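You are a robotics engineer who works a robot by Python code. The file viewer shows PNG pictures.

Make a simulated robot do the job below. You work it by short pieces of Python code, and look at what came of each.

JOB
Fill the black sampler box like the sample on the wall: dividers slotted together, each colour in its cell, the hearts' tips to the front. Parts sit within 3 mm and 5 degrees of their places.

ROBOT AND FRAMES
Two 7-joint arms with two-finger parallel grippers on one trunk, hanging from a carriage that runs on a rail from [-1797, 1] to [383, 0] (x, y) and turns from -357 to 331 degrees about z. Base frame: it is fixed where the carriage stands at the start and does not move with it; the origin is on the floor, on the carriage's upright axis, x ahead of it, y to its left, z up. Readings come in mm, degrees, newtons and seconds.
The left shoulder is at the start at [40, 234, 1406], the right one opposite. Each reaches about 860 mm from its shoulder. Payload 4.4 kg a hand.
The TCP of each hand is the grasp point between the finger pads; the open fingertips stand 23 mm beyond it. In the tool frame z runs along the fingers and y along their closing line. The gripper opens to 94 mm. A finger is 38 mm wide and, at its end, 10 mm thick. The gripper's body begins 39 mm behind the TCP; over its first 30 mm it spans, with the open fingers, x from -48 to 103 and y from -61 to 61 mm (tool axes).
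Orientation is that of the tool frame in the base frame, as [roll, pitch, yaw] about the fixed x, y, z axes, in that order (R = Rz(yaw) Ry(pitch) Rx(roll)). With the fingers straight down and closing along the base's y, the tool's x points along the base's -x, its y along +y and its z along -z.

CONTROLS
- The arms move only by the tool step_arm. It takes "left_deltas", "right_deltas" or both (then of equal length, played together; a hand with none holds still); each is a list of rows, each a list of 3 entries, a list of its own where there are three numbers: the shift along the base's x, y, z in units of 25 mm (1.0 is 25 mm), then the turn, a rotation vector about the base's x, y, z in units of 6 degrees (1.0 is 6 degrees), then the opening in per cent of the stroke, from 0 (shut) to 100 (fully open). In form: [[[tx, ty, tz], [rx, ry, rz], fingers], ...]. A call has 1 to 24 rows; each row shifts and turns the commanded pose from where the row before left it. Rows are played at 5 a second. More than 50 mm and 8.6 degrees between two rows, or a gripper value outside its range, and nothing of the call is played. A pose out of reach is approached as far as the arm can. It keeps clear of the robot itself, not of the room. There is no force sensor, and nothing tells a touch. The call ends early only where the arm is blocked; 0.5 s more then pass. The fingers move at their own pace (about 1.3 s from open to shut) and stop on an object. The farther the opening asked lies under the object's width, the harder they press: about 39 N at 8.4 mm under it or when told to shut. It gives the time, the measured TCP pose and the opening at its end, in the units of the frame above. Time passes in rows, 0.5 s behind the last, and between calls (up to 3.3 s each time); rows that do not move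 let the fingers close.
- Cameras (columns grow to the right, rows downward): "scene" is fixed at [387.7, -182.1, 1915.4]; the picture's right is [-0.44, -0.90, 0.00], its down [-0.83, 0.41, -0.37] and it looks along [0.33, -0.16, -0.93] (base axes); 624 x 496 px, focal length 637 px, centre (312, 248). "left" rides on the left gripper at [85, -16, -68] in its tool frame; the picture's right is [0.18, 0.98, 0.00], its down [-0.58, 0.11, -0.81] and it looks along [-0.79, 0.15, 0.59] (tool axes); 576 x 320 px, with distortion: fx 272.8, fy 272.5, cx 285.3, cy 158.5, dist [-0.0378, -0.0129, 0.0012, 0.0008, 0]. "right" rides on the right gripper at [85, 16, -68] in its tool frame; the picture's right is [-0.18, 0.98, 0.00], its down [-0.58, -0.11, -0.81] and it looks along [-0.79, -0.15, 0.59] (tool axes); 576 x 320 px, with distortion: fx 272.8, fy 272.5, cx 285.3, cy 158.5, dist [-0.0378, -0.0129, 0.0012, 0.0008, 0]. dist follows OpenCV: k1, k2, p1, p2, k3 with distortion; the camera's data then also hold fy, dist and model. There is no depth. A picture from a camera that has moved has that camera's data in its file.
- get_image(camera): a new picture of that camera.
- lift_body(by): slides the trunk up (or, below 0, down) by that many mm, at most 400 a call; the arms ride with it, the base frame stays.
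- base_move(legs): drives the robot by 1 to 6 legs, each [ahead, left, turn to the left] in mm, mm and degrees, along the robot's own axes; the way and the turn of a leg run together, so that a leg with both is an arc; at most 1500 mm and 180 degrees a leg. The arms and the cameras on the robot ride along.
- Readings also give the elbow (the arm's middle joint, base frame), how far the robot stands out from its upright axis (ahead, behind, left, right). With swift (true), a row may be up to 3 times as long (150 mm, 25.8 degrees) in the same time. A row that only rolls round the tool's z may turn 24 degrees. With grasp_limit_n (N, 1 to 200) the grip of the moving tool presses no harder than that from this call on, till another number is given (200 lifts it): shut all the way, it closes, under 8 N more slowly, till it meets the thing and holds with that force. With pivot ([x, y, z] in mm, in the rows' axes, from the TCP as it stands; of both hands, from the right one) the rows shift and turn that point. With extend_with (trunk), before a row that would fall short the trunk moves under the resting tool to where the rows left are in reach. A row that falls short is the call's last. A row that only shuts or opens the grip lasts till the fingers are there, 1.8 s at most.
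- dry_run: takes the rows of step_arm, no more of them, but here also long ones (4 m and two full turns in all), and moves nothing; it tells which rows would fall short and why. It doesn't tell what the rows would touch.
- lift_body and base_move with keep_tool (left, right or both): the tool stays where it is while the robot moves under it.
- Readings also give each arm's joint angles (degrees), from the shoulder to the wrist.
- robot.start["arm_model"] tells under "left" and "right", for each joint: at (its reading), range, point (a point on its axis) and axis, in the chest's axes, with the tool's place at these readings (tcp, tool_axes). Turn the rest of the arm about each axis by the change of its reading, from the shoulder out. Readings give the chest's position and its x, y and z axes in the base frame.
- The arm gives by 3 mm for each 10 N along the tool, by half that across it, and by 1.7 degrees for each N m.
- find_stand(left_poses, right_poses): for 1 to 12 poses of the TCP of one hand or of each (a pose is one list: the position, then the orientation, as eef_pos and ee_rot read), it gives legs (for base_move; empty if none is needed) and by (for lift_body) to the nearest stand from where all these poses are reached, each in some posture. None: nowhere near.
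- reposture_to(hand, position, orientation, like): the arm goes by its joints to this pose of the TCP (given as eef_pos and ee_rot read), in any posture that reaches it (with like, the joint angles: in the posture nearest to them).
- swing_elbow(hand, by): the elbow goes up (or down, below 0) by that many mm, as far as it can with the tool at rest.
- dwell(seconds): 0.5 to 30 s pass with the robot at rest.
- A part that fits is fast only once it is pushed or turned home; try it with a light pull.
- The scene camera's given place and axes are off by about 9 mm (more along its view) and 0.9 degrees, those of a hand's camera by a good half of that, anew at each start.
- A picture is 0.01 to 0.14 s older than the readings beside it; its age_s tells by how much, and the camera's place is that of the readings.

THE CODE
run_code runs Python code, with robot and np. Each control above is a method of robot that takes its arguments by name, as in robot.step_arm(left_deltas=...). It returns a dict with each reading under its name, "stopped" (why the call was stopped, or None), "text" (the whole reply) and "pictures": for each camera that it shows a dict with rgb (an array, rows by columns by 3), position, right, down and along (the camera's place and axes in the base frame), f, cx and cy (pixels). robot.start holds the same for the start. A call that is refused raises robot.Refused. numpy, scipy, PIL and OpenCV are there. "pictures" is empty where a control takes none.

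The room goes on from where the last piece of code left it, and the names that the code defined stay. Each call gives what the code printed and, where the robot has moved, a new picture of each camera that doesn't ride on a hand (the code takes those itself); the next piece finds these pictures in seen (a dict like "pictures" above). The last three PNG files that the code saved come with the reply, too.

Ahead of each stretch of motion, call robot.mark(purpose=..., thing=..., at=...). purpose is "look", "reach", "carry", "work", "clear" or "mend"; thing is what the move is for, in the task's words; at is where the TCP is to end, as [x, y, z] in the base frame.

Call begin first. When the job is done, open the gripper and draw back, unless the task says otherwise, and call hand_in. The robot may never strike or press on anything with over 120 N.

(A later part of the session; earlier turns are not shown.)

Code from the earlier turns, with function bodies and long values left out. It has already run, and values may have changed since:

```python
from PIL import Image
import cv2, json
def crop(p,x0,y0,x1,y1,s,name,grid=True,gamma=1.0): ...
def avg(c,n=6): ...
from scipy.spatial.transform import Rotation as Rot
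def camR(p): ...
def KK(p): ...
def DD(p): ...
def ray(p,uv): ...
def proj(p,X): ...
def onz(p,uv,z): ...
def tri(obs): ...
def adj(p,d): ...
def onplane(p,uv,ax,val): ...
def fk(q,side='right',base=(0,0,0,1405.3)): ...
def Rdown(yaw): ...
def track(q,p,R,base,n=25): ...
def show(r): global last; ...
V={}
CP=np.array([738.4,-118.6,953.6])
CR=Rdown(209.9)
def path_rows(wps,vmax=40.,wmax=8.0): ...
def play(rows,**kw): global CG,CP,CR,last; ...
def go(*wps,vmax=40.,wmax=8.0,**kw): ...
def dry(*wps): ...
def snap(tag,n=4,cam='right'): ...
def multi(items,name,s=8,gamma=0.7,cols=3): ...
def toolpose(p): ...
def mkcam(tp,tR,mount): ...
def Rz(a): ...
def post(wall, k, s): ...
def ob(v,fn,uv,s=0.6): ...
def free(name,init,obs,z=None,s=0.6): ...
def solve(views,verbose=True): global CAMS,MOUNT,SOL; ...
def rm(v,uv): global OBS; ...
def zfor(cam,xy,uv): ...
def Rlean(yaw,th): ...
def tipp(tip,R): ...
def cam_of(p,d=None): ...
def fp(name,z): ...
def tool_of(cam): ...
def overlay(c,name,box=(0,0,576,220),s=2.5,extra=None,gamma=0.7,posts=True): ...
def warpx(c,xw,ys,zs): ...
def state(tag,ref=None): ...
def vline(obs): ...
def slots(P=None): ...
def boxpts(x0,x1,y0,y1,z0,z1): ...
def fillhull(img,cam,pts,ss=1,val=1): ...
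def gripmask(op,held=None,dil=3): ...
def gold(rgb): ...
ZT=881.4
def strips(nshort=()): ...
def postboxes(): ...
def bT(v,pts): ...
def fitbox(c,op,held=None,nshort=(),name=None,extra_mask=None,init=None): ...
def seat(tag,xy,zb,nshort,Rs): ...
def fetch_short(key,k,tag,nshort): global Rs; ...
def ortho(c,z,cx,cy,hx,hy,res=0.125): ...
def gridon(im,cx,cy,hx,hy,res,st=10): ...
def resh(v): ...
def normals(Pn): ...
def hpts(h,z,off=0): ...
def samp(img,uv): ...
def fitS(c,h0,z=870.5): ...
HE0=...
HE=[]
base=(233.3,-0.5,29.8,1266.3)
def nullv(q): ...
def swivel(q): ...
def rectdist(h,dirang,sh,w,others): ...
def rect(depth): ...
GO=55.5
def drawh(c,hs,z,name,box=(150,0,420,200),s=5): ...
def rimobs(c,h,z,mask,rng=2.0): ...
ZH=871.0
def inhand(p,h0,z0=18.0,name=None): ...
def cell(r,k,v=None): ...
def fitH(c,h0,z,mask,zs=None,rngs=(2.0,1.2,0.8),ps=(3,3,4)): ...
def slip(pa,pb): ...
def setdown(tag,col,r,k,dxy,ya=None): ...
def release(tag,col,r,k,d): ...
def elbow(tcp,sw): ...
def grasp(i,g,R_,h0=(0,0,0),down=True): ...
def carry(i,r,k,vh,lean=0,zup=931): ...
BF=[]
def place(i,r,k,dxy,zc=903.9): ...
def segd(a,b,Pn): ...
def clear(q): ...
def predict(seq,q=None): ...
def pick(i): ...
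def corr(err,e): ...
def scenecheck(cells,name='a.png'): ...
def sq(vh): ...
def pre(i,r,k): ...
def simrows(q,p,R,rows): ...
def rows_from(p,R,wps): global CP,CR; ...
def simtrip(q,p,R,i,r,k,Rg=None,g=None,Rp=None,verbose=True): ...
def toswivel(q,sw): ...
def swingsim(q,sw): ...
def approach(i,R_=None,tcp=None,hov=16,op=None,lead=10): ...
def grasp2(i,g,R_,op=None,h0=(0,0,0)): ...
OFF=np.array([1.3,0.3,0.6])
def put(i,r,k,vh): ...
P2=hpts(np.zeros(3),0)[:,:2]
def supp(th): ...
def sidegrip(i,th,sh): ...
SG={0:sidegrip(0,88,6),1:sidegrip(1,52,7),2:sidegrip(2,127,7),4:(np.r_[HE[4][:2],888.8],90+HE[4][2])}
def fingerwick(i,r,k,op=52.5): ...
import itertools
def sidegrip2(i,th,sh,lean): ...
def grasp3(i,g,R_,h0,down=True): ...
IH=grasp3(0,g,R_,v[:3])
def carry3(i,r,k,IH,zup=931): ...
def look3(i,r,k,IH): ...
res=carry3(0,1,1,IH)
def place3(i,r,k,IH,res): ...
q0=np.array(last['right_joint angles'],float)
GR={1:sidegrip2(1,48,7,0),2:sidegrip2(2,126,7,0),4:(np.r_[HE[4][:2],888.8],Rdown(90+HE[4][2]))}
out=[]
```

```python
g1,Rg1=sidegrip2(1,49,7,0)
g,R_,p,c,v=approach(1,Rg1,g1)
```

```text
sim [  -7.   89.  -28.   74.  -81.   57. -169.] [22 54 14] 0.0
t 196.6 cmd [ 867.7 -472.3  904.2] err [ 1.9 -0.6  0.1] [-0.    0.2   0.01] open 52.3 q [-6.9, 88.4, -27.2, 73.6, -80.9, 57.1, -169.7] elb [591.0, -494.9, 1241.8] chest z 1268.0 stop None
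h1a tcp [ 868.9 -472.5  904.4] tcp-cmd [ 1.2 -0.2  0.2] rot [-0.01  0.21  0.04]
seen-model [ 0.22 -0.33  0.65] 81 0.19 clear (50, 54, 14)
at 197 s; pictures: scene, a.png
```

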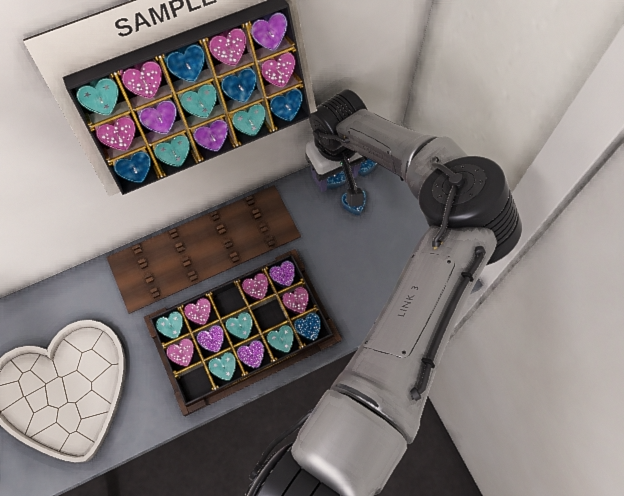

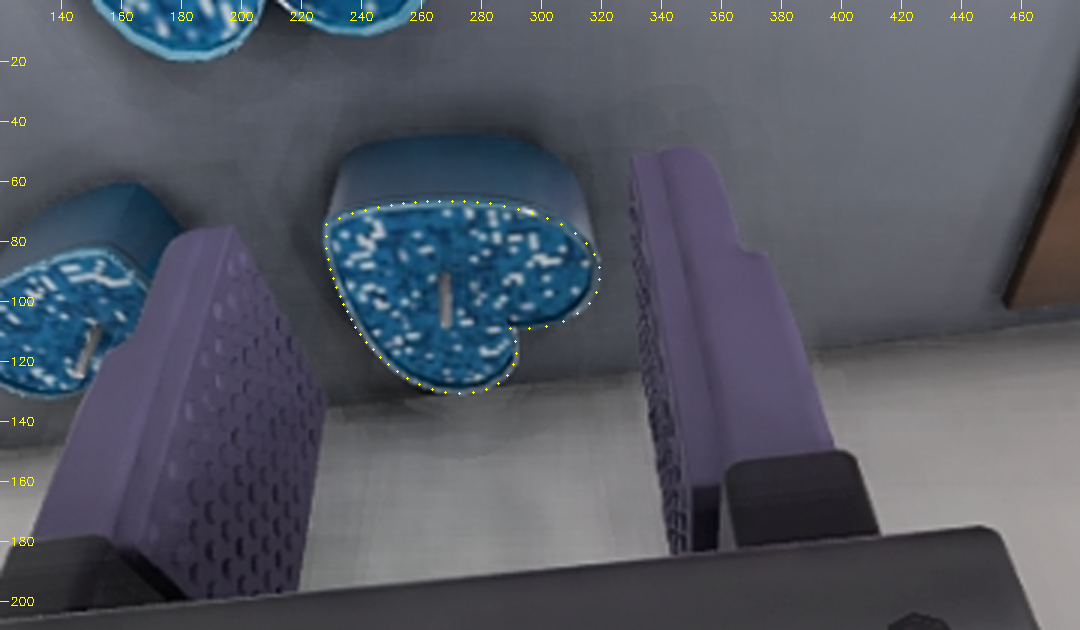

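```python
IH=grasp3(1,g,R_,v[:3])
```

```text
t 199.1 cmd [ 867.7 -472.3  888.2] err [ 1.5 -1.3  0.1] [-0.    0.2  -0.09] open 41.4 q [-5.7, 85.5, -26.9, 71.9, -83.7, 57.9, -169.9] elb [590.8, -493.7, 1221.0] chest z 1268.0 stop None
h1b tcp [ 868.4 -472.8  888.3] tcp-cmd [ 0.7 -0.5  0.1] rot [ 0.04  0.21 -0.04]
heart [ 875.89 -477.11   41.36  871.  ] moved [-0.41 -0.51 -1.08] n 53 0.15 in tool [-7.52 -4.41 17.31] axis deg 139.39 open 41.4
at 199 s; pictures: scene, b.png
```

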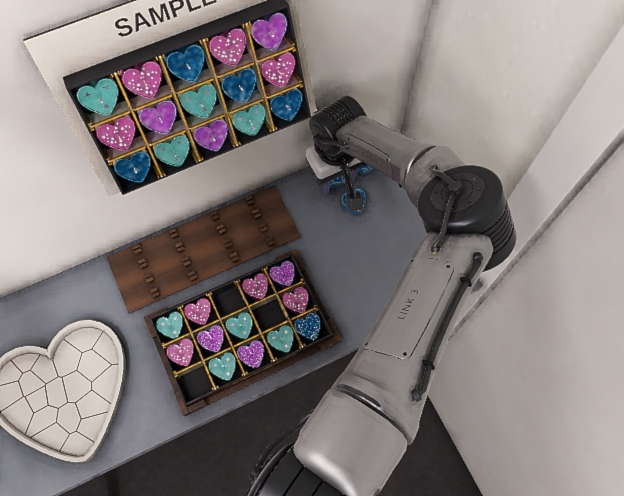

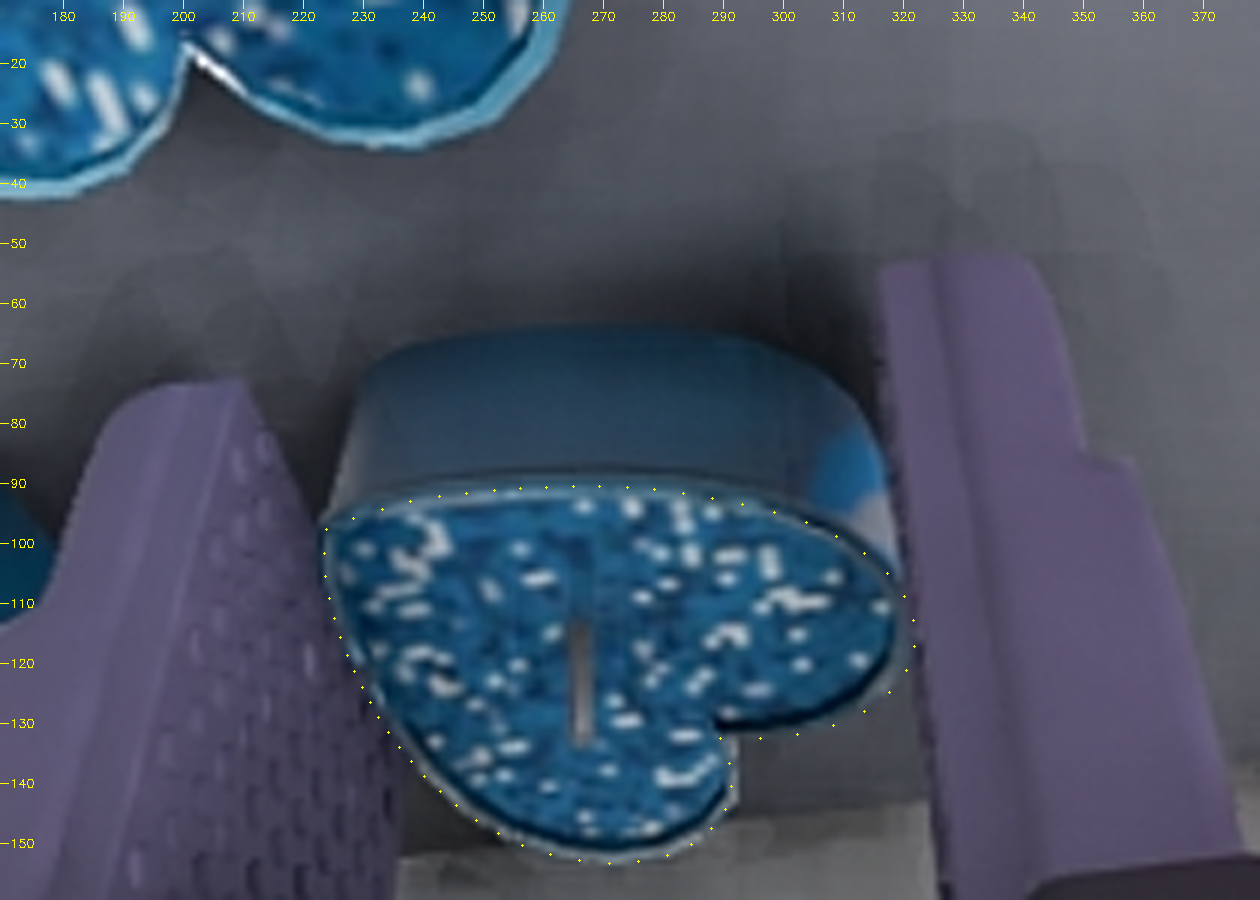

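```python
IH['ax']=Rz(-0.3)@IH['ax']
res=carry3(1,-1,1,IH)
if max(abs(res[2][0][0]),abs(res[2][0][1]))<=1 and np.abs(res[0]).max()<3.5 and abs(res[1])<2: place3(1,-1,1,IH,res)
else: print('CHECK')
```

```text
sim [ -66.  138.   17.  137. -128.   41.   -7.] [20 54 16] 17.7 16
t 202.9 cmd [630.4 -92.5 923.4] err [ 3.  -1.7  1.4] [-0.02  0.28  0.27] open 41.4 q [-66.6, 142.2, 13.7, 136.7, -130.7, 36.7, -2.7] elb [746.3, -231.4, 1356.9] chest z 1268.0 stop None
h1c tcp [632.3 -94.  925.1] tcp-cmd [ 1.9 -1.5  1.7] rot [0.02 0.28 0.22]
slip ((0, 0), 0.94)
box [ 687.21 -204.32    0.13   -0.05] sd [0.61 0.85 0.51 0.21] rms 0.07 1447
heart - cell [-0.54 -1.41] deg 0.2 tip above grid 20.4
t 203.8 cmd [631.1 -91.6 904.8] err [ 2.1 -0.6 13.2] [-0.02  0.28  0.27] open 41.4 q [-66.7, 146.5, 11.1, 135.9, -134.6, 33.1, 3.3] elb [748.4, -208.1, 1364.6] chest z 1267.9 stop None
h1e tcp [633.2 -92.1 918.4] tcp-cmd [ 2.1 -0.5 13.6] rot [0.04 0.28 0.23]
box [ 686.47 -203.66    0.03   -0.02] sd [0.43 0.53 0.4  0.21] rms 0.123 2601
LANDED h1 [-0.61  1.93] deg 3.3 n 13 0.24 | tcp-cell [-1.52  8.06] tip above grid 14.0
at 204 s; pictures: scene, a.png, h1.png
```

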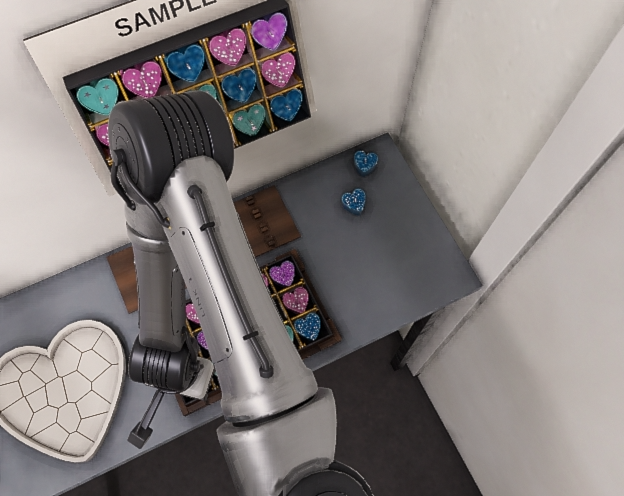

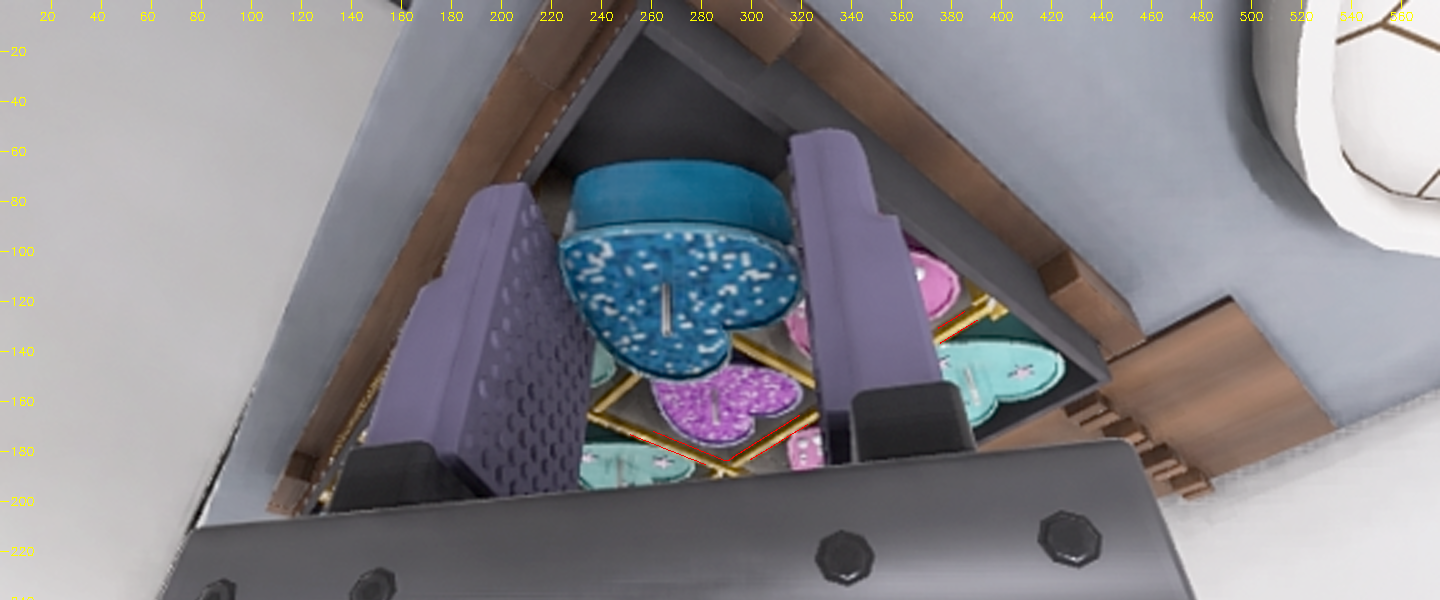

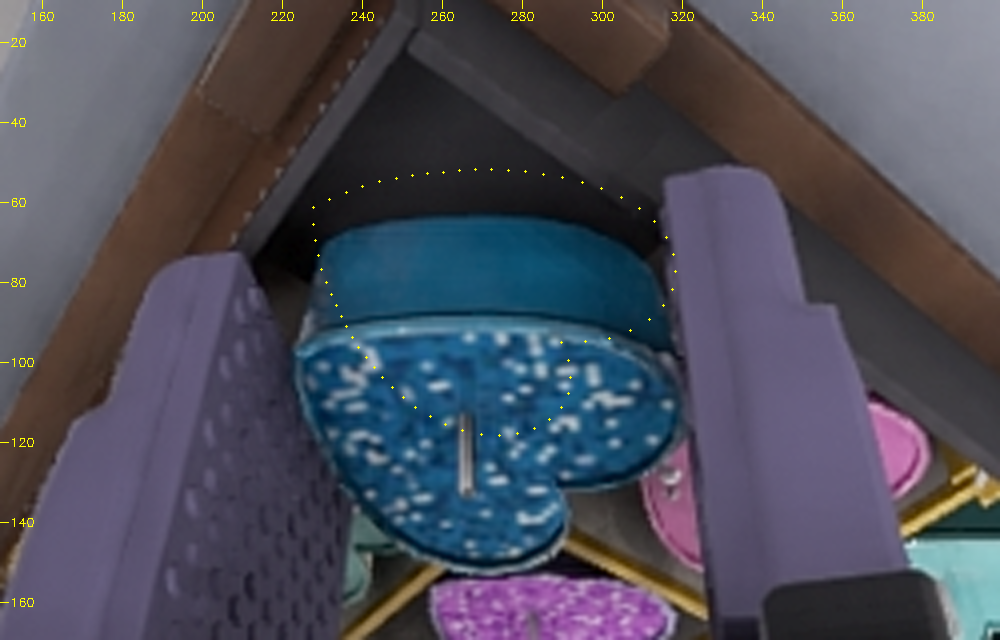

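```python
print(last['text']); q=np.array(last['right_joint angles'],float); print(clear(q),swivel(q))
print(robot.dry_run(right_deltas=[[[0,0,-0.5],[0,0,0],0]])['text'])
b0=base; base=(b0[0],b0[1],b0[2],b0[3]-12); print('lowered',clear(q)); base=b0
for sw in (-120,-100,-80): 
    r_=swingsim(q,sw); print(sw,r_[0].round(0),r_[1:])
```

```text
t: 203.8
left_eef_pos: [618.9, 231.4, 1057.0]
left_ee_rot: [180.0, 0.1, -150.1]
left_opening: 94.0
left_joint angles: [84.9, 19.6, -91.9, 106.6, 84.3, -88.0, 87.2]
left_elbow: [415.4, 487.5, 1234.5]
right_eef_pos: [633.2, -92.2, 918.0]
right_ee_rot: [-179.8, -0.2, 139.3]
right_opening: 41.4
right_joint angles: [-66.7, 146.5, 11.1, 135.9, -134.6, 33.1, 3.3]
right_elbow: [748.4, -208.1, 1364.6]
right hand out of reach, approached as far as the arm can: row 2 (row 2: joint 1, 2 at its end (1 is at the shoulder); short by 6.0 mm and 0.0 degrees)
right joints allow a turn about the tool's z of: [170.0, -170.0]
trunk travel left (down, up): [-564.0, 206.0]
robot x, y, heading: [231.7, 1.9, 29.7]
stands out: [497.0, 94.0, 388.0, 513.0]
chest position: [234.1, -0.4, 1267.9]
chest axes: [[0.8667, 0.4988, 0.0], [-0.4988, 0.8667, 0.0001], [0.0001, -0.0001, 1.0]]
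(40, 341, 238) -151.3837072851139
right hand would fall short: row 1 (row 1: joint 1, 2 at its end (1 is at the shoulder); short by 12.0 mm and 0.0 degrees; another posture of the arm reaches the last pose; with extend_with the robot looks for a place from which the rows are in reach)
lowered (36, 341, 238)
-120 [ -83.  122.   39.  136. -123.   57.  -23.] (np.float64(-17.0), array([ 27, 206, 236]), 57.0)
-100 [-115.  113.   78.  136. -123.   74.  -35.] (np.float64(-49.3), array([ 27, 152, 236]), 112.5)
-80 [-156.  116.  126.  136. -126.   89.  -46.] (np.float64(-90.2), array([ 27, 131, 236]), 178.5)
at 204 s; pictures: scene
```

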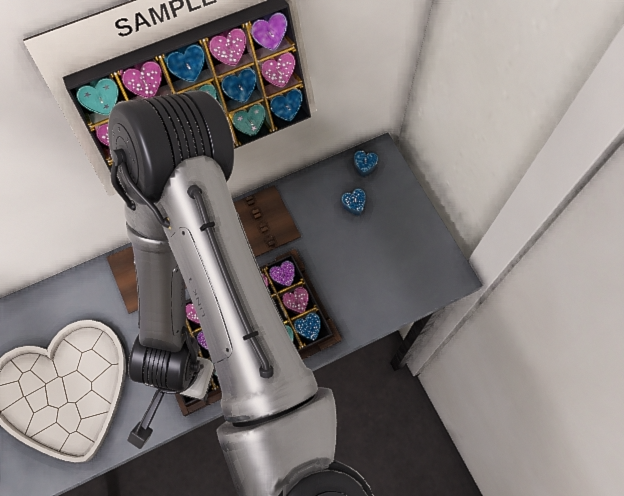

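```python
robot.mark(purpose='carry',thing='blue heart',at=[632.,-92.,906.])
last=robot.lift_body(by=-12); print(last['text'])
base=(base[0],base[1],base[2],base[3]-12)
CP=np.array(last['right_eef_pos'])-[2.0,-0.5,0.4]; CG=0
res=look3(1,-1,1,IH)
print(robot.dry_run(right_deltas=[[[-0.05,0,0],[0,0,0],0],[[0,0,0],[0,0,0],GO]])['text'])
```

```text
t: 204.6
left_eef_pos: [618.9, 230.5, 1045.2]
left_ee_rot: [180.0, 0.1, -150.1]
left_opening: 94.0
left_joint angles: [84.6, 19.6, -91.7, 106.6, 84.1, -88.1, 87.2]
left_elbow: [416.3, 486.2, 1221.2]
right_eef_pos: [634.1, -90.8, 905.7]
right_ee_rot: [-179.8, -0.2, 139.3]
right_opening: 41.4
right_joint angles: [-66.9, 146.7, 11.0, 135.7, -135.0, 33.0, 3.6]
right_elbow: [749.7, -204.9, 1351.3]
trunk travel left (down, up): [-552.0, 218.0]
robot x, y, heading: [231.7, 1.9, 29.7]
stands out: [497.0, 94.0, 388.0, 512.0]
chest position: [235.3, 1.9, 1256.9]
chest axes: [[0.8667, 0.4988, 0.0001], [-0.4988, 0.8667, 0.0001], [0.0, -0.0001, 1.0]]
h1c tcp [633.  -92.  905.5] tcp-cmd [ 0.9 -1.7  0.2] rot [0.01 0.27 0.21]
slip ((0, 0), 0.95)
box [ 685.48 -202.38   -0.02   -0.07] sd [0.6  0.64 0.54 0.24] rms 0.059 843
heart - cell [ 1.89 -1.38] deg 0.2 tip above grid 0.9
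every row is in reach
at 205 s; pictures: scene, a.png
```

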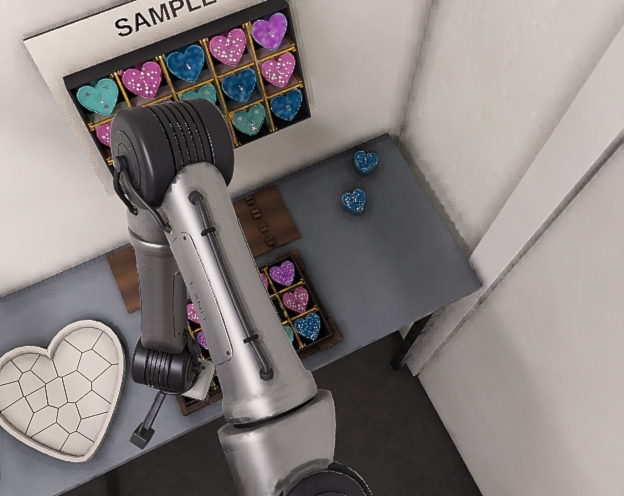

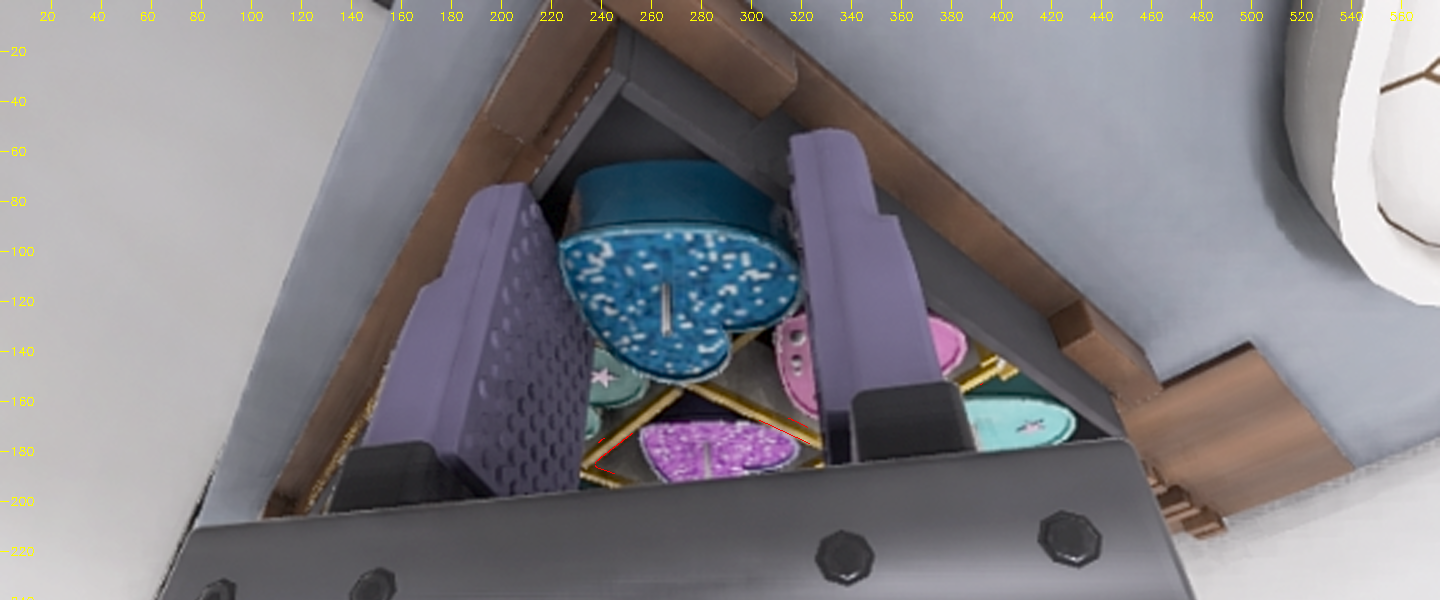

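```python
t=CP+[-1.4,0.5,0.2]
go((t,CR,0,1),(t,CR,0,1),(t,CR,GO,1)); print([l for l in last['text'].split('\n') if 'reach' in l])
def landed(i,r,k):
    tag=f'h{i}'
    p,c=state(tag+'e'); v=fitbox(c,p['open'],[boxpts(-28,21,-25,25,15,40)],(1,2,3,4)); BF.append(v)
    vh,n,e=fitH(c,np.r_[cell(r,k,v),v[3]],877.9+v[2],gripmask(p['open'],dil=1)|(cv2.dilate((gold(p['rgb'])>0.5).astype(np.uint8),np.ones((3,3),np.uint8))>0))
    print('LANDED',tag,(vh[:2]-cell(r,k,v)).round(2),'nominal box',(vh[:2]-cell(r,k)).round(2),'deg',round(vh[2]-v[3],1),'n',n,round(e,2))
    drawh(c,[vh[:3]],[vh[3]],tag+'.png',(150,10,400,170),4)
landed(1,-1,1)
```

```text
t 205.7 cmd [630.7 -89.8 905.5] err [ 1.9 -2.1  0.9] [-0.02  0.28  0.27] open 52.4 q [-66.9, 146.5, 11.0, 136.0, -135.1, 33.3, 3.7] elb [747.5, -208.2, 1349.9] chest z 1256.9 stop None
[]
h1e tcp [632.  -92.1 906.9] tcp-cmd [ 1.3 -2.3  1.4] rot [0.06 0.25 0.22]
box [ 686.61 -202.78   -0.07   -0.02] sd [0.52 0.47 0.48 0.21] rms 0.062 2362
LANDED h1 [ 0.26 -1.47] nominal box [ 0.7  -0.28] deg 0.8 n 92 0.17
at 206 s; pictures: scene, h1.png
```

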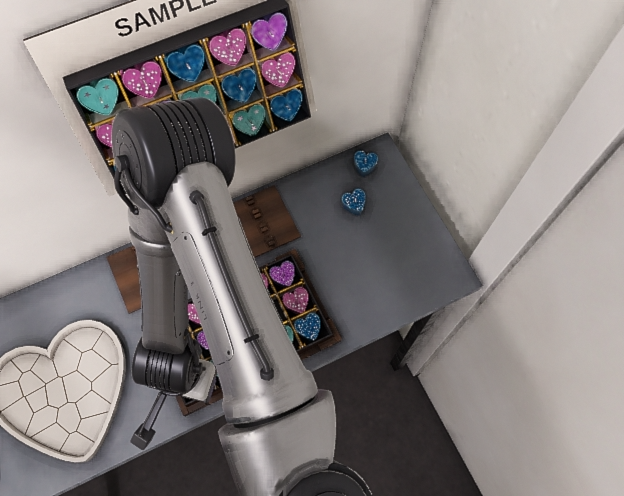

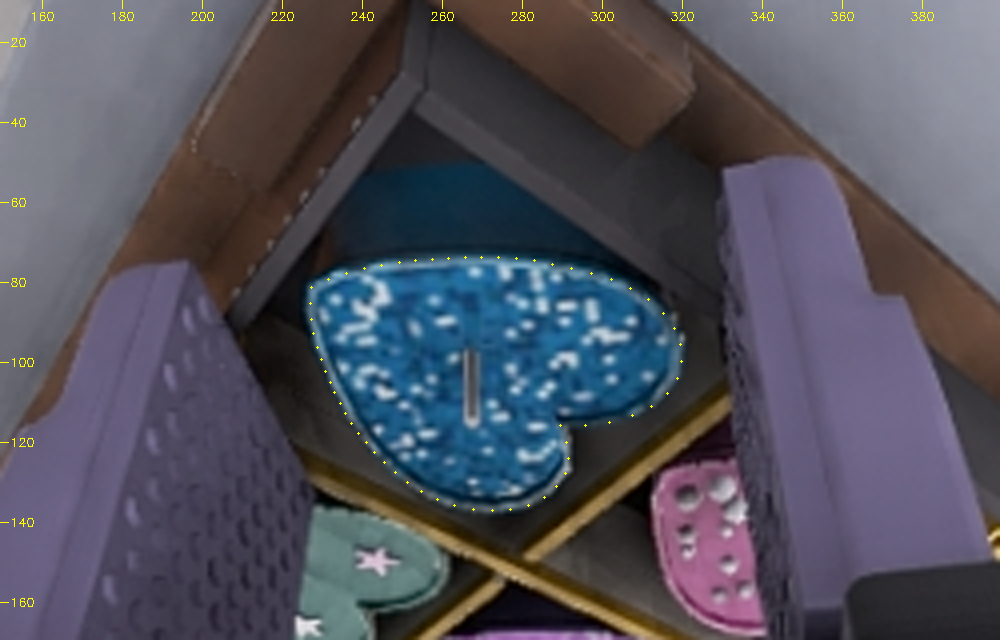

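```python
q0=np.array(last['right_joint angles'],float); print(q0, fk(q0,base=base)[0].round(1))
GR={2:sidegrip2(2,126,7,0),4:(np.r_[HE[4][:2],888.8],Rdown(90+HE[4][2]))}
def rest(q,p,R,verbose=False):
    out=[]
    for od in ((2,4),(4,2)):
        for cs in itertools.permutations(((1,3),(0,4))):
            q_,p_,R_=q,p,R; W=np.array([999]*3); M=0; js=[]
            for i,(r,k) in zip(od,cs):
                g_,Rg=GR[i]; q_,p_,R_,w,m=simtrip(q_,p_,R_,i,r,k,Rg=Rg,g=g_,Rp=Rz(-HE[i][2])@Rg,verbose=verbose); W=np.minimum(W,w); M=max(M,m); js.append(round(q_[0]))
            print('   ',od,cs,W,round(M,1),js)
print('direct'); rest(q0,CP.copy(),CR)
for via,ya in (((685,-290,922),150),((660,-330,922),155),((700,-380,922),160),((640,-400,922),160)):
    q,p,R,w,m=simrows(q0,CP.copy(),CR,rows_from(CP.copy(),CR,((CP+[0,0,17],CR,GO,1),(np.array(via,float),Rdown(ya),GO))))
    print(via,q.round(0),round(swivel(q)),w,round(m,1),fk(q,base=base)[2][3].round(0))
    for sw in (-135,-125,-115):
        q2,mar,w2,tot=swingsim(q,sw); print('  sw',sw,q2.round(0),mar,w2,tot,fk(q2,base=base)[2][3].round(0))
```

```text
[ -66.9  146.5   11.   136.  -135.1   33.3    3.7] [631.  -94.1 904.2]
direct
    (2, 4) ((1, 3), (0, 4)) [-16 161 -13] 40.1 [-59, -48]
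    (2, 4) ((0, 4), (1, 3)) [ -8 161 -13] 40.1 [-54, -57]
    (4, 2) ((1, 3), (0, 4)) [-14 161 -13] 40.1 [-57, -54]
    (4, 2) ((0, 4), (1, 3)) [-16 161 -13] 40.1 [-48, -59]
(685, -290, 922) [ -46.  134.  -29.  129. -151.   11.  -21.] -174 [ 47 223 184] 0.2 [ 696. -327. 1409.]
  sw -135 [ -10.  106.  -40.  129. -112.   42.  -76.] 13.0 [ 82  68 184] 97.5 [ 599. -482. 1335.]
  sw -125 [  18.  101.  -62.  129. -112.   51.  -81.] 13.0 [ 82  43 184] 135.0 [ 571. -507. 1300.]
  sw -115 [  66.  100. -104.  129. -112.   59.  -85.] 13.0 [ 82  25 184] 199.5 [ 542. -525. 1261.]
(660, -330, 922) [ -40.  130.  -38.  130. -161.   12.  -24.] -176 [ 47 186 209] 0.2 [ 676. -364. 1409.]
  sw -135 [  20.  107.  -71.  130. -113.   42.  -88.] 4.2 [106  39 209] 126.0 [ 552. -511. 1334.]
  sw -125 [  49.  106.  -94.  130. -113.   51.  -93.] 4.2 [106  18 209] 165.0 [ 520. -532. 1300.]
  sw -115 [  78.  108. -116.  130. -113.   59.  -98.] 4.2 [106   5 209] 202.5 [ 488. -545. 1260.]
(700, -380, 922) [ -40.  130.  -42.  120. -162.    0.  -30.] -180 [ 47 185 169] 0.2 [ 675. -365. 1410.]
  sw -135 [  25.  108.  -74.  120. -100.   40. -111.] 3.2 [ 79  35 169] 180.0 [ 542. -515. 1336.]
  sw -125 [  53.  107.  -95.  120. -102.   49. -114.] 3.2 [ 79  15 169] 216.0 [ 511. -535. 1301.]
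  sw -115 [  78.  109. -113.  120. -105.   58. -116.] 3.2 [ 79   3 169] 249.0 [ 482. -547. 1262.]
(640, -400, 922) [ -29.  124.  -54.  126. -164.    7.  -37.] -178 [ 47 137 230] 0.2 [ 638. -413. 1411.]
  sw -135 [  46.  114.  -98.  126. -108.   41. -111.] 1.0 [132  13 229] 150.0 [ 483. -537. 1336.]
  sw -125 [  66.  116. -110.  126. -109.   50. -115.] 1.0 [132  -2 229] 175.5 [ 448. -552. 1301.]
  sw -115 [  83.  119. -120.  126. -110.   59. -119.] 1.0 [132  -9 229] 198.0 [ 414. -559. 1259.]
at 206 s; pictures: none, as the robot has not moved
```

```python
for via,ya in (((685,-290,922),150),((690,-260,922),150),((720,-280,922),155)):
    q,p,R,w,m=simrows(q0,CP.copy(),CR,rows_from(CP.copy(),CR,((CP+[0,0,17],CR,GO,1),(np.array(via,float),Rdown(ya),GO))))
    print(via,q.round(0),round(swivel(q)),w,round(m,1),fk(q,base=base)[2][3].round(0))
    for sw in (-135,-128,-120):
        q2,mar,w2,tot=swingsim(q,sw); print('  sw',sw,q2.round(0),mar,w2,tot,fk(q2,base=base)[2][3].round(0)); rest(q2,p,R)
```

```text
(685, -290, 922) [ -46.  134.  -29.  129. -151.   11.  -21.] -174 [ 47 223 184] 0.2 [ 696. -327. 1409.]
  sw -135 [ -10.  106.  -40.  129. -112.   42.  -76.] 13.0 [ 82  68 184] 97.5 [ 599. -482. 1335.]
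    (2, 4) ((1, 3), (0, 4)) [16 50 18] 0.0 [9, -6]
    (2, 4) ((0, 4), (1, 3)) [25 48 18] 0.0 [3, 8]
    (4, 2) ((1, 3), (0, 4)) [25 51 18] 0.0 [-6, -1]
    (4, 2) ((0, 4), (1, 3)) [16 51 18] 0.0 [-21, 8]
  sw -128 [   7.  102.  -52.  129. -112.   48.  -80.] 13.0 [ 82  50 184] 120.0 [ 580. -500. 1311.]
    (2, 4) ((1, 3), (0, 4)) [16 44 18] 0.0 [19, 9]
    (2, 4) ((0, 4), (1, 3)) [25 42 18] 0.0 [13, 18]
    (4, 2) ((1, 3), (0, 4)) [25 45 18] 0.0 [12, 10]
    (4, 2) ((0, 4), (1, 3)) [16 46 18] 0.0 [5, 17]
  sw -120 [  41.   99.  -81.  129. -112.   55.  -83.] 13.0 [ 82  33 184] 165.0 [ 556. -517. 1281.]
    (2, 4) ((1, 3), (0, 4)) [16 27 17] 0.0 [46, 41]
    (2, 4) ((0, 4), (1, 3)) [25 28 17] 0.0 [42, 46]
    (4, 2) ((1, 3), (0, 4)) [25 27 17] 0.0 [45, 41]
    (4, 2) ((0, 4), (1, 3)) [16 27 17] 0.0 [41, 46]
(690, -260, 922) [ -49.  137.  -23.  129. -147.   12.  -20.] -172 [ 47 245 179] 0.2 [ 706. -305. 1408.]
  sw -135 [ -26.  108.  -22.  129. -113.   42.  -70.] 10.2 [ 76  89 179] 82.5 [ 626. -461. 1334.]
    (2, 4) ((1, 3), (0, 4)) [16 52 18] 0.0 [5, -15]
    (2, 4) ((0, 4), (1, 3)) [25 50 18] 0.0 [-2, 3]
    (4, 2) ((1, 3), (0, 4)) [23 52 18] 0.0 [-54, -4]
    (4, 2) ((0, 4), (1, 3)) [-17  60 -15] 42.6 [-40, -59]
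  sw -128 [ -16.  102.  -28.  129. -112.   48.  -74.] 10.2 [ 76  68 179] 97.5 [ 607. -482. 1309.]
    (2, 4) ((1, 3), (0, 4)) [16 51 18] 0.0 [7, -10]
    (2, 4) ((0, 4), (1, 3)) [25 49 18] 0.0 [1, 6]
    (4, 2) ((1, 3), (0, 4)) [25 51 18] 0.0 [-56, -2]
    (4, 2) ((0, 4), (1, 3)) [16 51 18] 0.0 [-30, 6]
  sw -120 [   7.   97.  -47.  129. -112.   55.  -77.] 10.2 [ 76  50 179] 129.0 [ 586. -500. 1281.]
    (2, 4) ((1, 3), (0, 4)) [16 45 18] 0.0 [18, 8]
    (2, 4) ((0, 4), (1, 3)) [25 43 18] 0.0 [12, 17]
    (4, 2) ((1, 3), (0, 4)) [25 45 18] 0.0 [11, 9]
    (4, 2) ((0, 4), (1, 3)) [16 46 18] 0.0 [4, 17]
(720, -280, 922) [ -50.  139.  -26.  124. -148.    5.  -24.] -177 [ 47 258 149] 0.2 [ 709. -292. 1411.]
  sw -135 [ -23.  107.  -25.  124. -105.   41.  -85.] 7.9 [ 55  85 149] 106.5 [ 621. -465. 1335.]
    (2, 4) ((1, 3), (0, 4)) [16 52 18] 0.0 [5, -14]
    (2, 4) ((0, 4), (1, 3)) [25 50 18] 0.0 [-1, 4]
    (4, 2) ((1, 3), (0, 4)) [24 52 18] 0.0 [-54, -4]
    (4, 2) ((0, 4), (1, 3)) [-18  60 -15] 42.7 [-40, -59]
  sw -128 [ -14.  103.  -30.  124. -106.   47.  -87.] 7.9 [ 55  67 149] 120.0 [ 604. -483. 1313.]
    (2, 4) ((1, 3), (0, 4)) [16 51 18] 0.0 [8, -9]
    (2, 4) ((0, 4), (1, 3)) [25 49 18] 0.0 [1, 6]
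    (4, 2) ((1, 3), (0, 4)) [25 51 18] 0.0 [-57, -2]
    (4, 2) ((0, 4), (1, 3)) [16 51 18] 0.0 [-29, 6]
  sw -120 [  11.   97.  -50.  124. -107.   54.  -90.] 7.9 [ 55  49 149] 153.0 [ 584. -501. 1282.]
    (2, 4) ((1, 3), (0, 4)) [16 43 18] 0.0 [20, 11]
    (2, 4) ((0, 4), (1, 3)) [25 42 18] 0.0 [14, 20]
    (4, 2) ((1, 3), (0, 4)) [25 44 18] 0.0 [14, 12]
    (4, 2) ((0, 4), (1, 3)) [16 45 18] 0.0 [7, 19]
at 206 s; pictures: none, as the robot has not moved
```

```python
robot.mark(purpose='reach',thing='blue heart',at=[869.,-544.,889.])
go((CP+[0,0,17],CR,GO,1),(np.array([685,-290,923.]),150,GO))
print([l for l in last['text'].split('\n') if 'reach' in l])
q=np.array(last['right_joint angles'],float); q2,mar,w2,tot=swingsim(q,-131); dz=fk(q2,base=base)[2][3][2]-fk(q,base=base)[2][3][2]; print(q2.round(0),mar,w2,dz)
if mar>3 and w2.min()>30:
    robot.mark(purpose='mend',thing='blue heart',at=[685.,-290.,923.])
    last=robot.swing_elbow(hand='right',by=float(round(dz))); print(last['text']); q=np.array(last['right_joint angles'],float); print(clear(q),swivel(q))
```

```text
t 207.6 cmd [ 685. -290.  923.] err [ 1.5 -0.9  2.5] [0.19 0.12 0.2 ] open 52.4 q [-42.9, 131.4, -29.2, 128.7, -137.2, 12.4, -36.6] elb [688.6, -346.6, 1411.5] chest z 1254.8 stop None
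[]
[   1.  104.  -48.  129. -111.   45.  -79.] 15.3 [ 85  56 186] -85.2773284396269
t: 209.5
left_eef_pos: [619.2, 230.5, 1045.5]
left_ee_rot: [180.0, 0.1, -150.1]
left_opening: 94.0
left_joint angles: [84.8, 19.6, -91.5, 106.6, 84.4, -88.3, 87.2]
left_elbow: [417.4, 485.4, 1219.0]
right_eef_pos: [686.6, -290.6, 925.7]
right_ee_rot: [180.0, -0.2, 150.1]
right_opening: 52.4
right_joint angles: [-3.5, 105.3, -44.4, 128.8, -110.5, 43.5, -78.5]
right_elbow: [589.4, -486.8, 1328.4]
trunk travel left (down, up): [-552.0, 218.0]
robot x, y, heading: [231.7, 1.9, 29.7]
stands out: [497.0, 94.0, 388.0, 677.0]
chest position: [234.5, -0.8, 1255.5]
chest axes: [[0.8667, 0.4989, 0.0001], [-0.4989, 0.8667, -0.0001], [-0.0002, 0.0, 1.0]]
(108, 61, 187) -133.33783917939752
at 210 s; pictures: scene
```

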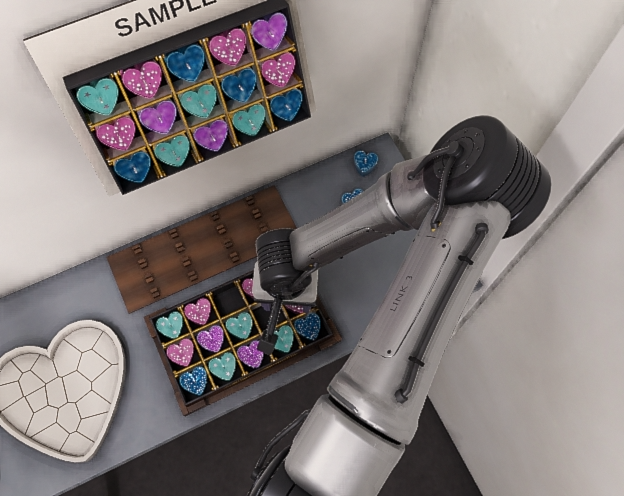

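```python
CP=np.array([685.3,-290.7,925.0])
def simtrue(q,p,R,i,r,k):
    g,Rg=GR[i]; u=(g-p)[:2]/np.linalg.norm((g-p)[:2])
    wps=([(p+[0,0,16],R,GO,1)] if p[2]<915 else [])+[(np.r_[g[:2]-u*10,g[2]+28],Rg,GO),(g+[0,0,16],Rg,GO,2),(g,Rg,GO,3)]
    q,p,R,w1,m1=simrows(q,p,R,rows_from(p,R,wps)); q1=q.copy()
    Rp=Rz(-HE[i][2])@Rg; t=cell(r,k)+Rz(-HE[i][2])[:2,:2]@(g[:2]-HE[i][:2]); u=(t-p[:2])/np.linalg.norm(t-p[:2])
    if i==4: wps=((p+[0,0,12],R,0,1),(np.r_[p[:2]+u*4,931],R,0,1),(np.r_[t-u*10,932],Rp,0),(np.r_[t,924],Rp,0,2),(np.r_[t,906],Rp,0,3))
    else:
        p2=p+[-14,0,32]+np.r_[u*3,0]; wps=((p+[-2,0,14],R,0,1),(p2,R,0,1),(np.r_[p2[:2]+[-22,0]+u*14,931],R,0,1),(np.r_[t-u*10,932],Rp,0),(np.r_[t,924],Rp,0,2),(np.r_[t,906],Rp,0,3))
    q,p,R,w2,m2=simrows(q,p,R,rows_from(p,R,wps)); print('  ',i,q1.round(0),w1,round(m1,1),'|',(r,k),q.round(0),w2,round(m2,1))
    return q,p,R
q0=np.array(last['right_joint angles'],float)
for c2,c4 in (((1,3),(0,4)),((0,4),(1,3))):
    s=simtrue(q0,CP.copy(),CR,2,*c2); simtrue(*s,4,*c4)
g2,Rg2=GR[2]
g,R_,p,c,v=approach(2,Rg2,g2)
```

```text
2 [   7.   88.  -44.   60.  -72.   57. -172.] [38 51 18] 0.0 | (1, 3) [  11.   82.  -40.  122. -113.   71. -147.] [25 46 20] 0.0
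   4 [  7.  98. -56.  84. -72.  43. -75.] [37 48 70] 0.0 | (0, 4) [  -0.   95.  -42.  129. -115.   55.  -15.] [33 48 70] 0.0
   2 [   7.   88.  -44.   60.  -72.   57. -172.] [38 51 18] 0.0 | (0, 4) [   7.   96.  -50.  129. -116.   54. -142.] [39 45 20] 0.0
   4 [ 11.  98. -60.  84. -73.  43. -75.] [44 46 69] 0.0 | (1, 3) [  13.   80.  -41.  121. -113.   72.  -21.] [27 46 70] 0.0
sim [   9.   90.  -47.   63.  -70.   57. -172.] [39 51 19] 0.0
right hand would fall short: row 10 (row 10: joint 1, 5 at its end (1 is at the shoulder); short by 5.0 mm and 0.0 degrees; another posture of the arm reaches the last pose; with extend_with the robot looks for a place from which the rows are in reach)
Traceback (most recent call last):
  File "code105", line 16, in <module>
    g,R_,p,c,v=approach(2,Rg2,g2)
               ~~~~~~~~^^^^^^^^^^
  File "code82", line 11, in approach
    if 'every row' not in t or w.min()<5: print(t); raise RuntimeError('reach')
                                                    ^^^^^^^^^^^^^^^^^^^^^^^^^^^
RuntimeError: reach
at 210 s; pictures: scene
```

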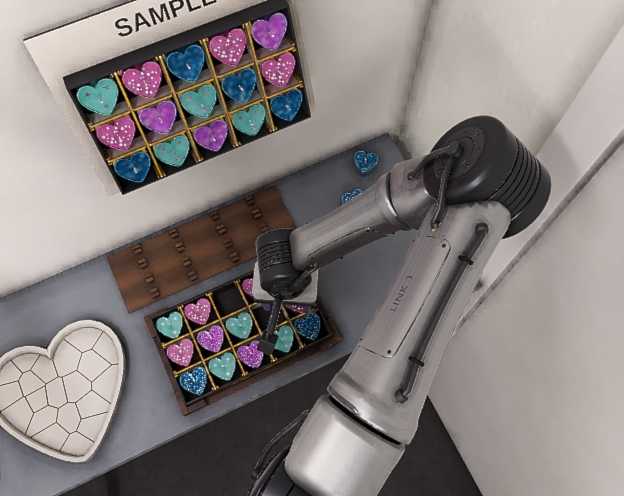

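```python
def ap_rows(g,R_,mid=None):
    g=g-OFF; p0=CP.copy(); u=(g-p0)[:2]/np.linalg.norm((g-p0)[:2])
    wps=(mid or [])+[(np.r_[g[:2]-u*10,g[2]+28],R_,GO),(g+[0,0,16],R_,GO,2),(g,R_,GO,3)]
    return path_rows(wps)[0]
for th in (126,120,116,112,106):
    g_,Rg=sidegrip2(2,th,7,0); rows=ap_rows(g_,Rg)
    q1,_,_,w,m=simrows(q0,CP.copy(),CR,rows)
    print(th,len(rows),q1.round(0),w,robot.dry_run(right_deltas=rows)['text'])
g_,Rg=GR[4]; rows=ap_rows(g_,Rg); print(4,robot.dry_run(right_deltas=rows)['text'])
```

```text
126 13 [   7.   88.  -45.   61.  -72.   57. -172.] [39 51 19] right hand would fall short: row 10, 11, 12, 13 (row 10: joint 1, 5 at its end (1 is at the shoulder); short by 5.0 mm and 0.0 degrees; another posture of the arm reaches the last pose; with extend_with the robot looks for a place from which the rows are in reach)
120 13 [   6.   88.  -44.   61.  -72.   57. -172.] [39 51 20] right hand would fall short: row 10, 11, 12, 13 (row 10: joint 1, 5 at its end (1 is at the shoulder); short by 5.0 mm and 0.0 degrees; another posture of the arm reaches the last pose; with extend_with the robot looks for a place from which the rows are in reach)
116 13 [   6.   88.  -44.   61.  -72.   57. -172.] [39 51 20] every row is in reach
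112 13 [   6.   88.  -43.   61.  -72.   56. -168.] [38 51 20] every row is in reach
106 13 [   6.   88.  -43.   62.  -72.   56. -161.] [38 51 20] every row is in reach
4 every row is in reach
at 210 s; pictures: scene
```

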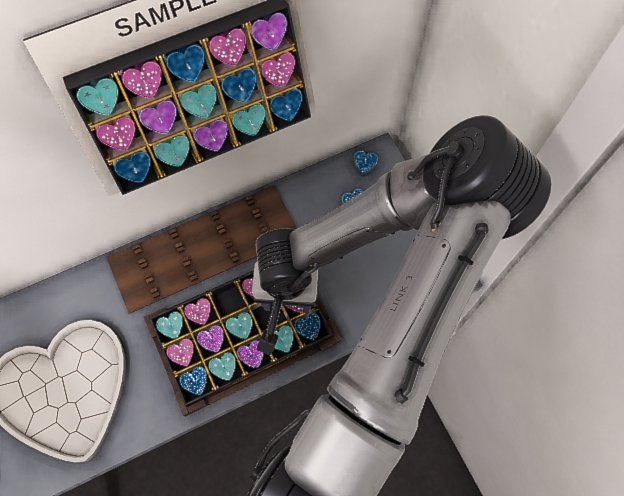

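```python
GR[2]=sidegrip2(2,110,6.5,0); g2,Rg2=GR[2]; print(g2.round(1),np.round(supp(110),2),'room to heart 4',rectdist(np.r_[g2[:2],HE[2][2]],110,0,52.5,[HE[4]]) if False else '')
_sr=simrows
def simrows(q,p,R,rows):
    worst=np.array([999,999,999]); miss=0; global J7
    J7=[]
    for t,w,g in rows:
        p=p+25*np.array(t); R=Rot.from_rotvec(np.radians(6*np.array(w))).as_matrix()@R
        q,e,P_=track(q,p,R,base,n=3); miss=max(miss,e); worst=np.minimum(worst,clear(q)); J7.append(round(q[6]))
    return q,p,R,worst,miss
for c2,c4 in (((1,3),(0,4)),((0,4),(1,3))):
    s=simtrue(q0,CP.copy(),CR,2,*c2); print(J7); simtrue(*s,4,*c4)
    SG[2]=(g2,HE[2][2]+200); print('wick',fingerwick(2,*c2))
rows=ap_rows(g2,Rg2); simrows(q0,CP.copy(),CR,rows); print(J7); tx=robot.dry_run(right_deltas=rows)['text']; print(tx)
if 'every row' in tx and min(J7)>-169: g,R_,p,c,v=approach(2,Rg2,g2)
```

```text
[ 869.1 -540.4  888.8] [43.01 -2.9  -7.98 -5.69] room to heart 4 
   2 [   6.   88.  -43.   61.  -72.   57. -166.] [38 51 18] 0.0 | (1, 3) [  -3.   77.  -22.  122. -115.   76. -133.] [26 51 21] 0.0
[-165, -165, -162, -158, -153, -147, -142, -137, -133, -132, -133, -132, -132, -132, -133, -133]
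   4 [ -7. 100. -46.  84. -67.  40. -77.] [37 54 71] 0.0 | (0, 4) [ -30.  104.  -18.  129. -116.   45.   -9.] [33 58 71] 0.0
wick 8.4
   2 [   6.   88.  -43.   61.  -72.   57. -166.] [38 51 18] 0.0 | (0, 4) [ -13.   99.  -32.  129. -116.   50. -123.] [39 51 21] 0.0
[-165, -165, -163, -160, -156, -151, -145, -139, -132, -127, -124, -123, -122, -123, -123, -123]
   4 [ -5.  99. -48.  84. -68.  40. -77.] [44 54 71] 0.0 | (1, 3) [  -7.   71.  -14.  121. -117.   83.  -26.] [27 55 71] 0.0
wick 8.4
[-88, -100, -113, -125, -136, -146, -155, -163, -164, -165, -165, -165, -166]
every row is in reach
sim [   5.   90.  -43.   63.  -70.   57. -165.] [38 51 20] 0.0
t 211.9 cmd [ 867.8 -540.7  904.2] err [-0.2 -1.4 -0.1] [ 0.19 -0.06  0.02] open 52.4 q [6.5, 90.3, -45.2, 63.0, -69.5, 56.3, -165.8] elb [593.9, -498.0, 1236.2] chest z 1255.8 stop None
h2a tcp [ 867.4 -541.9  903.8] tcp-cmd [-0.5 -1.2 -0.4] rot [ 0.2  -0.02  0.06]
seen-model [-0.79  0.02 -5.96] 49 0.31 clear (91, 53, 21)
at 212 s; pictures: scene, a.png
```

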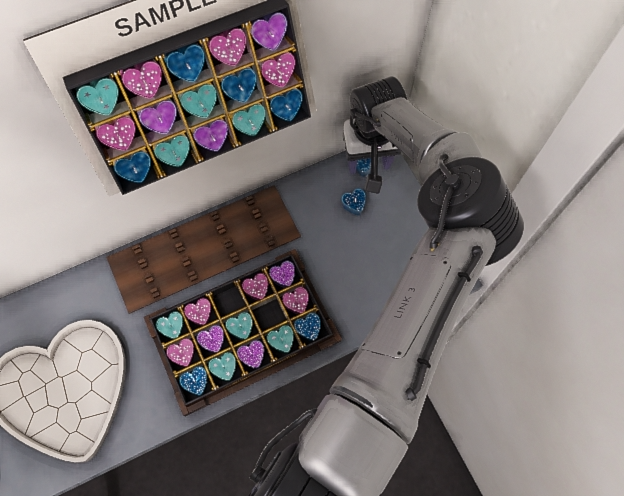

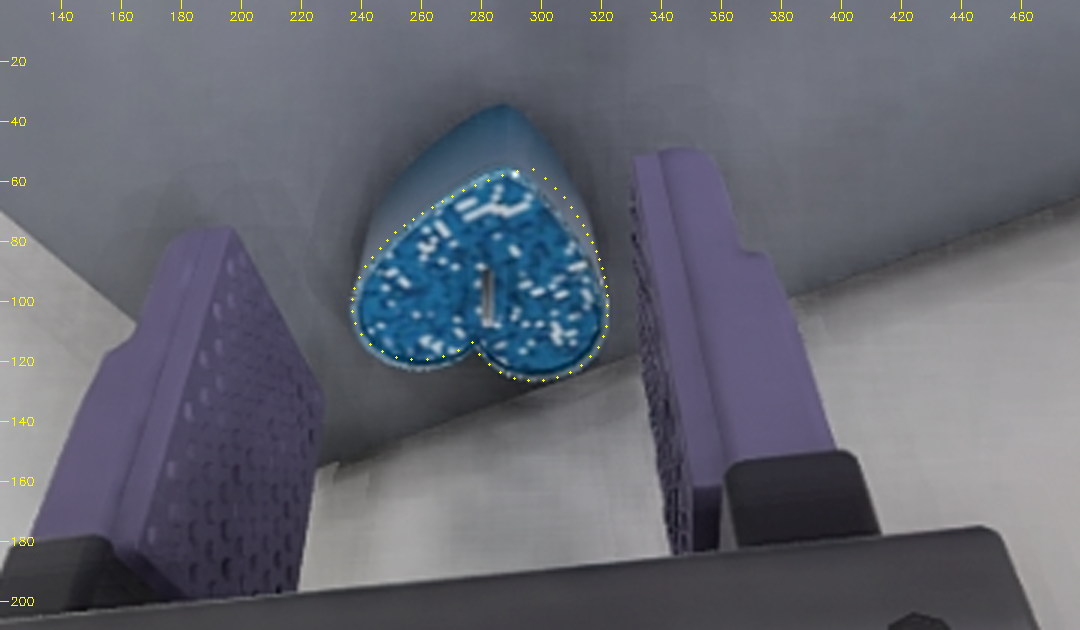

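```python
print([ (i,HE0[i][0]) for i in range(15)]); print([k for k in V if k.startswith('h')])
def rectify(c,h,z,res=0.25,half=26):
    s=np.arange(-half,half,res); X,Y=np.meshgrid(s,s); Pw=np.c_[np.c_[X.ravel(),Y.ravel()]@Rz(h[2])[:2,:2].T+h[:2],np.full(X.size,z)]
    uv=proj(c,Pw).astype(np.float32)
    return cv2.remap(c['rgb'],uv[:,0].reshape(X.shape),uv[:,1].reshape(X.shape),cv2.INTER_CUBIC)
def texreg(ref,img,res=0.25,half=26):
    f=lambda a:(lambda g:cv2.GaussianBlur(g,(0,0),1.5)-cv2.GaussianBlur(g,(0,0),10))(a[...,0].astype(np.float32))
    A,B=f(ref),f(img); n=A.shape[0]; m=np.zeros((n,n),np.uint8); cv2.fillPoly(m,[np.round((P2*0.82+half)/res).astype(np.int32)],1); m=m>0
    ys,xs=np.nonzero(m); P=np.c_[xs,ys]*res-half; a=A[m]; a=(a-a.mean())/a.std()
    def sc(v):
        Q=(P@Rz(v[2])[:2,:2].T+v[:2]+half)/res; b=ndi.map_coordinates(B,[Q[:,1],Q[:,0]],order=1); return -np.mean(a*(b-b.mean())/b.std())
    best=min(((sc(np.array([x,y,t])),x,y,t) for x in np.arange(-2,2.1,1) for y in np.arange(-2,2.1,1) for t in range(-8,9,2)))
    from scipy.optimize import minimize
    r=minimize(sc,best[1:],method='Nelder-Mead',options=dict(initial_simplex=np.array(best[1:])+np.r_[np.zeros((1,3)),np.diag([.4,.4,1])]))
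    return r.x.round(2),round(-r.fun,2)
import scipy.ndimage as ndi
c1=cam_of(V['h1b']); ref1=rectify(c1,np.array([875.89,-477.11,41.6]),ZH-1)
im2=rectify(c,HE[2],ZH-1); print('h2 vs h1',texreg(ref1,im2))
ims=[ref1,im2]
for i in range(15):
    if 'blue' in HE0[i][0] and f'h{i}b' in V and i not in(1,2):
        cb=cam_of(V[f'h{i}b']); a=np.degrees(np.arctan2(cb['tR'][1,1],cb['tR'][0,1])); refb=rectify(cb,np.r_[cb['tp'][:2],a],ZH-1); ims.append(refb)
        print(i,a,'h1 vs',texreg(refb,ref1),'h2 vs',texreg(refb,im2))
Image.fromarray(np.hstack(ims)).resize((416*len(ims),416)).save('b.png')
drawh(c,[HE[2]],[ZH],'a.png',(170,10,380,160),6)
```

```text
[(0, 'teal'), (1, 'blue'), (2, 'blue'), (3, 'purple'), (4, 'blue'), (5, 'teal'), (6, 'pink'), (7, 'pink'), (8, 'teal'), (9, 'teal'), (10, 'blue'), (11, 'purple'), (12, 'pink'), (13, 'pink'), (14, 'purple')]
['h', 'h12a', 'h12b', 'h12c', 'h12d', 'h12e', 'h13a', 'h13b', 'h13c', 'h13e', 'h14a', 'h14b', 'h14c', 'h14e', 'h9b', 'h9c', 'h9e', 'h10b', 'h10c', 'h10e', 'h11b', 'h11c', 'h11e', 'h8b', 'h8c', 'h8e', 'h5b', 'h5c', 'h5e', 'h3a', 'h3b', 'h3c', 'h3e', 'h6b', 'h6c', 'h6e', 'h7b', 'h7c', 'h7e', 'h0a', 'h0b', 'h0c', 'h0e', 'h1a', 'h1b', 'h1c', 'h1e', 'h2a']
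h2 vs h1 (array([ 0.3 , -2.38,  0.37]), np.float64(0.65))
10 10.855905283375455 h1 vs (array([-0.85,  0.24,  1.27]), np.float64(0.59)) h2 vs (array([-0.5 , -2.06,  1.09]), np.float64(0.51))
at 212 s; pictures: b.png, a.png
```

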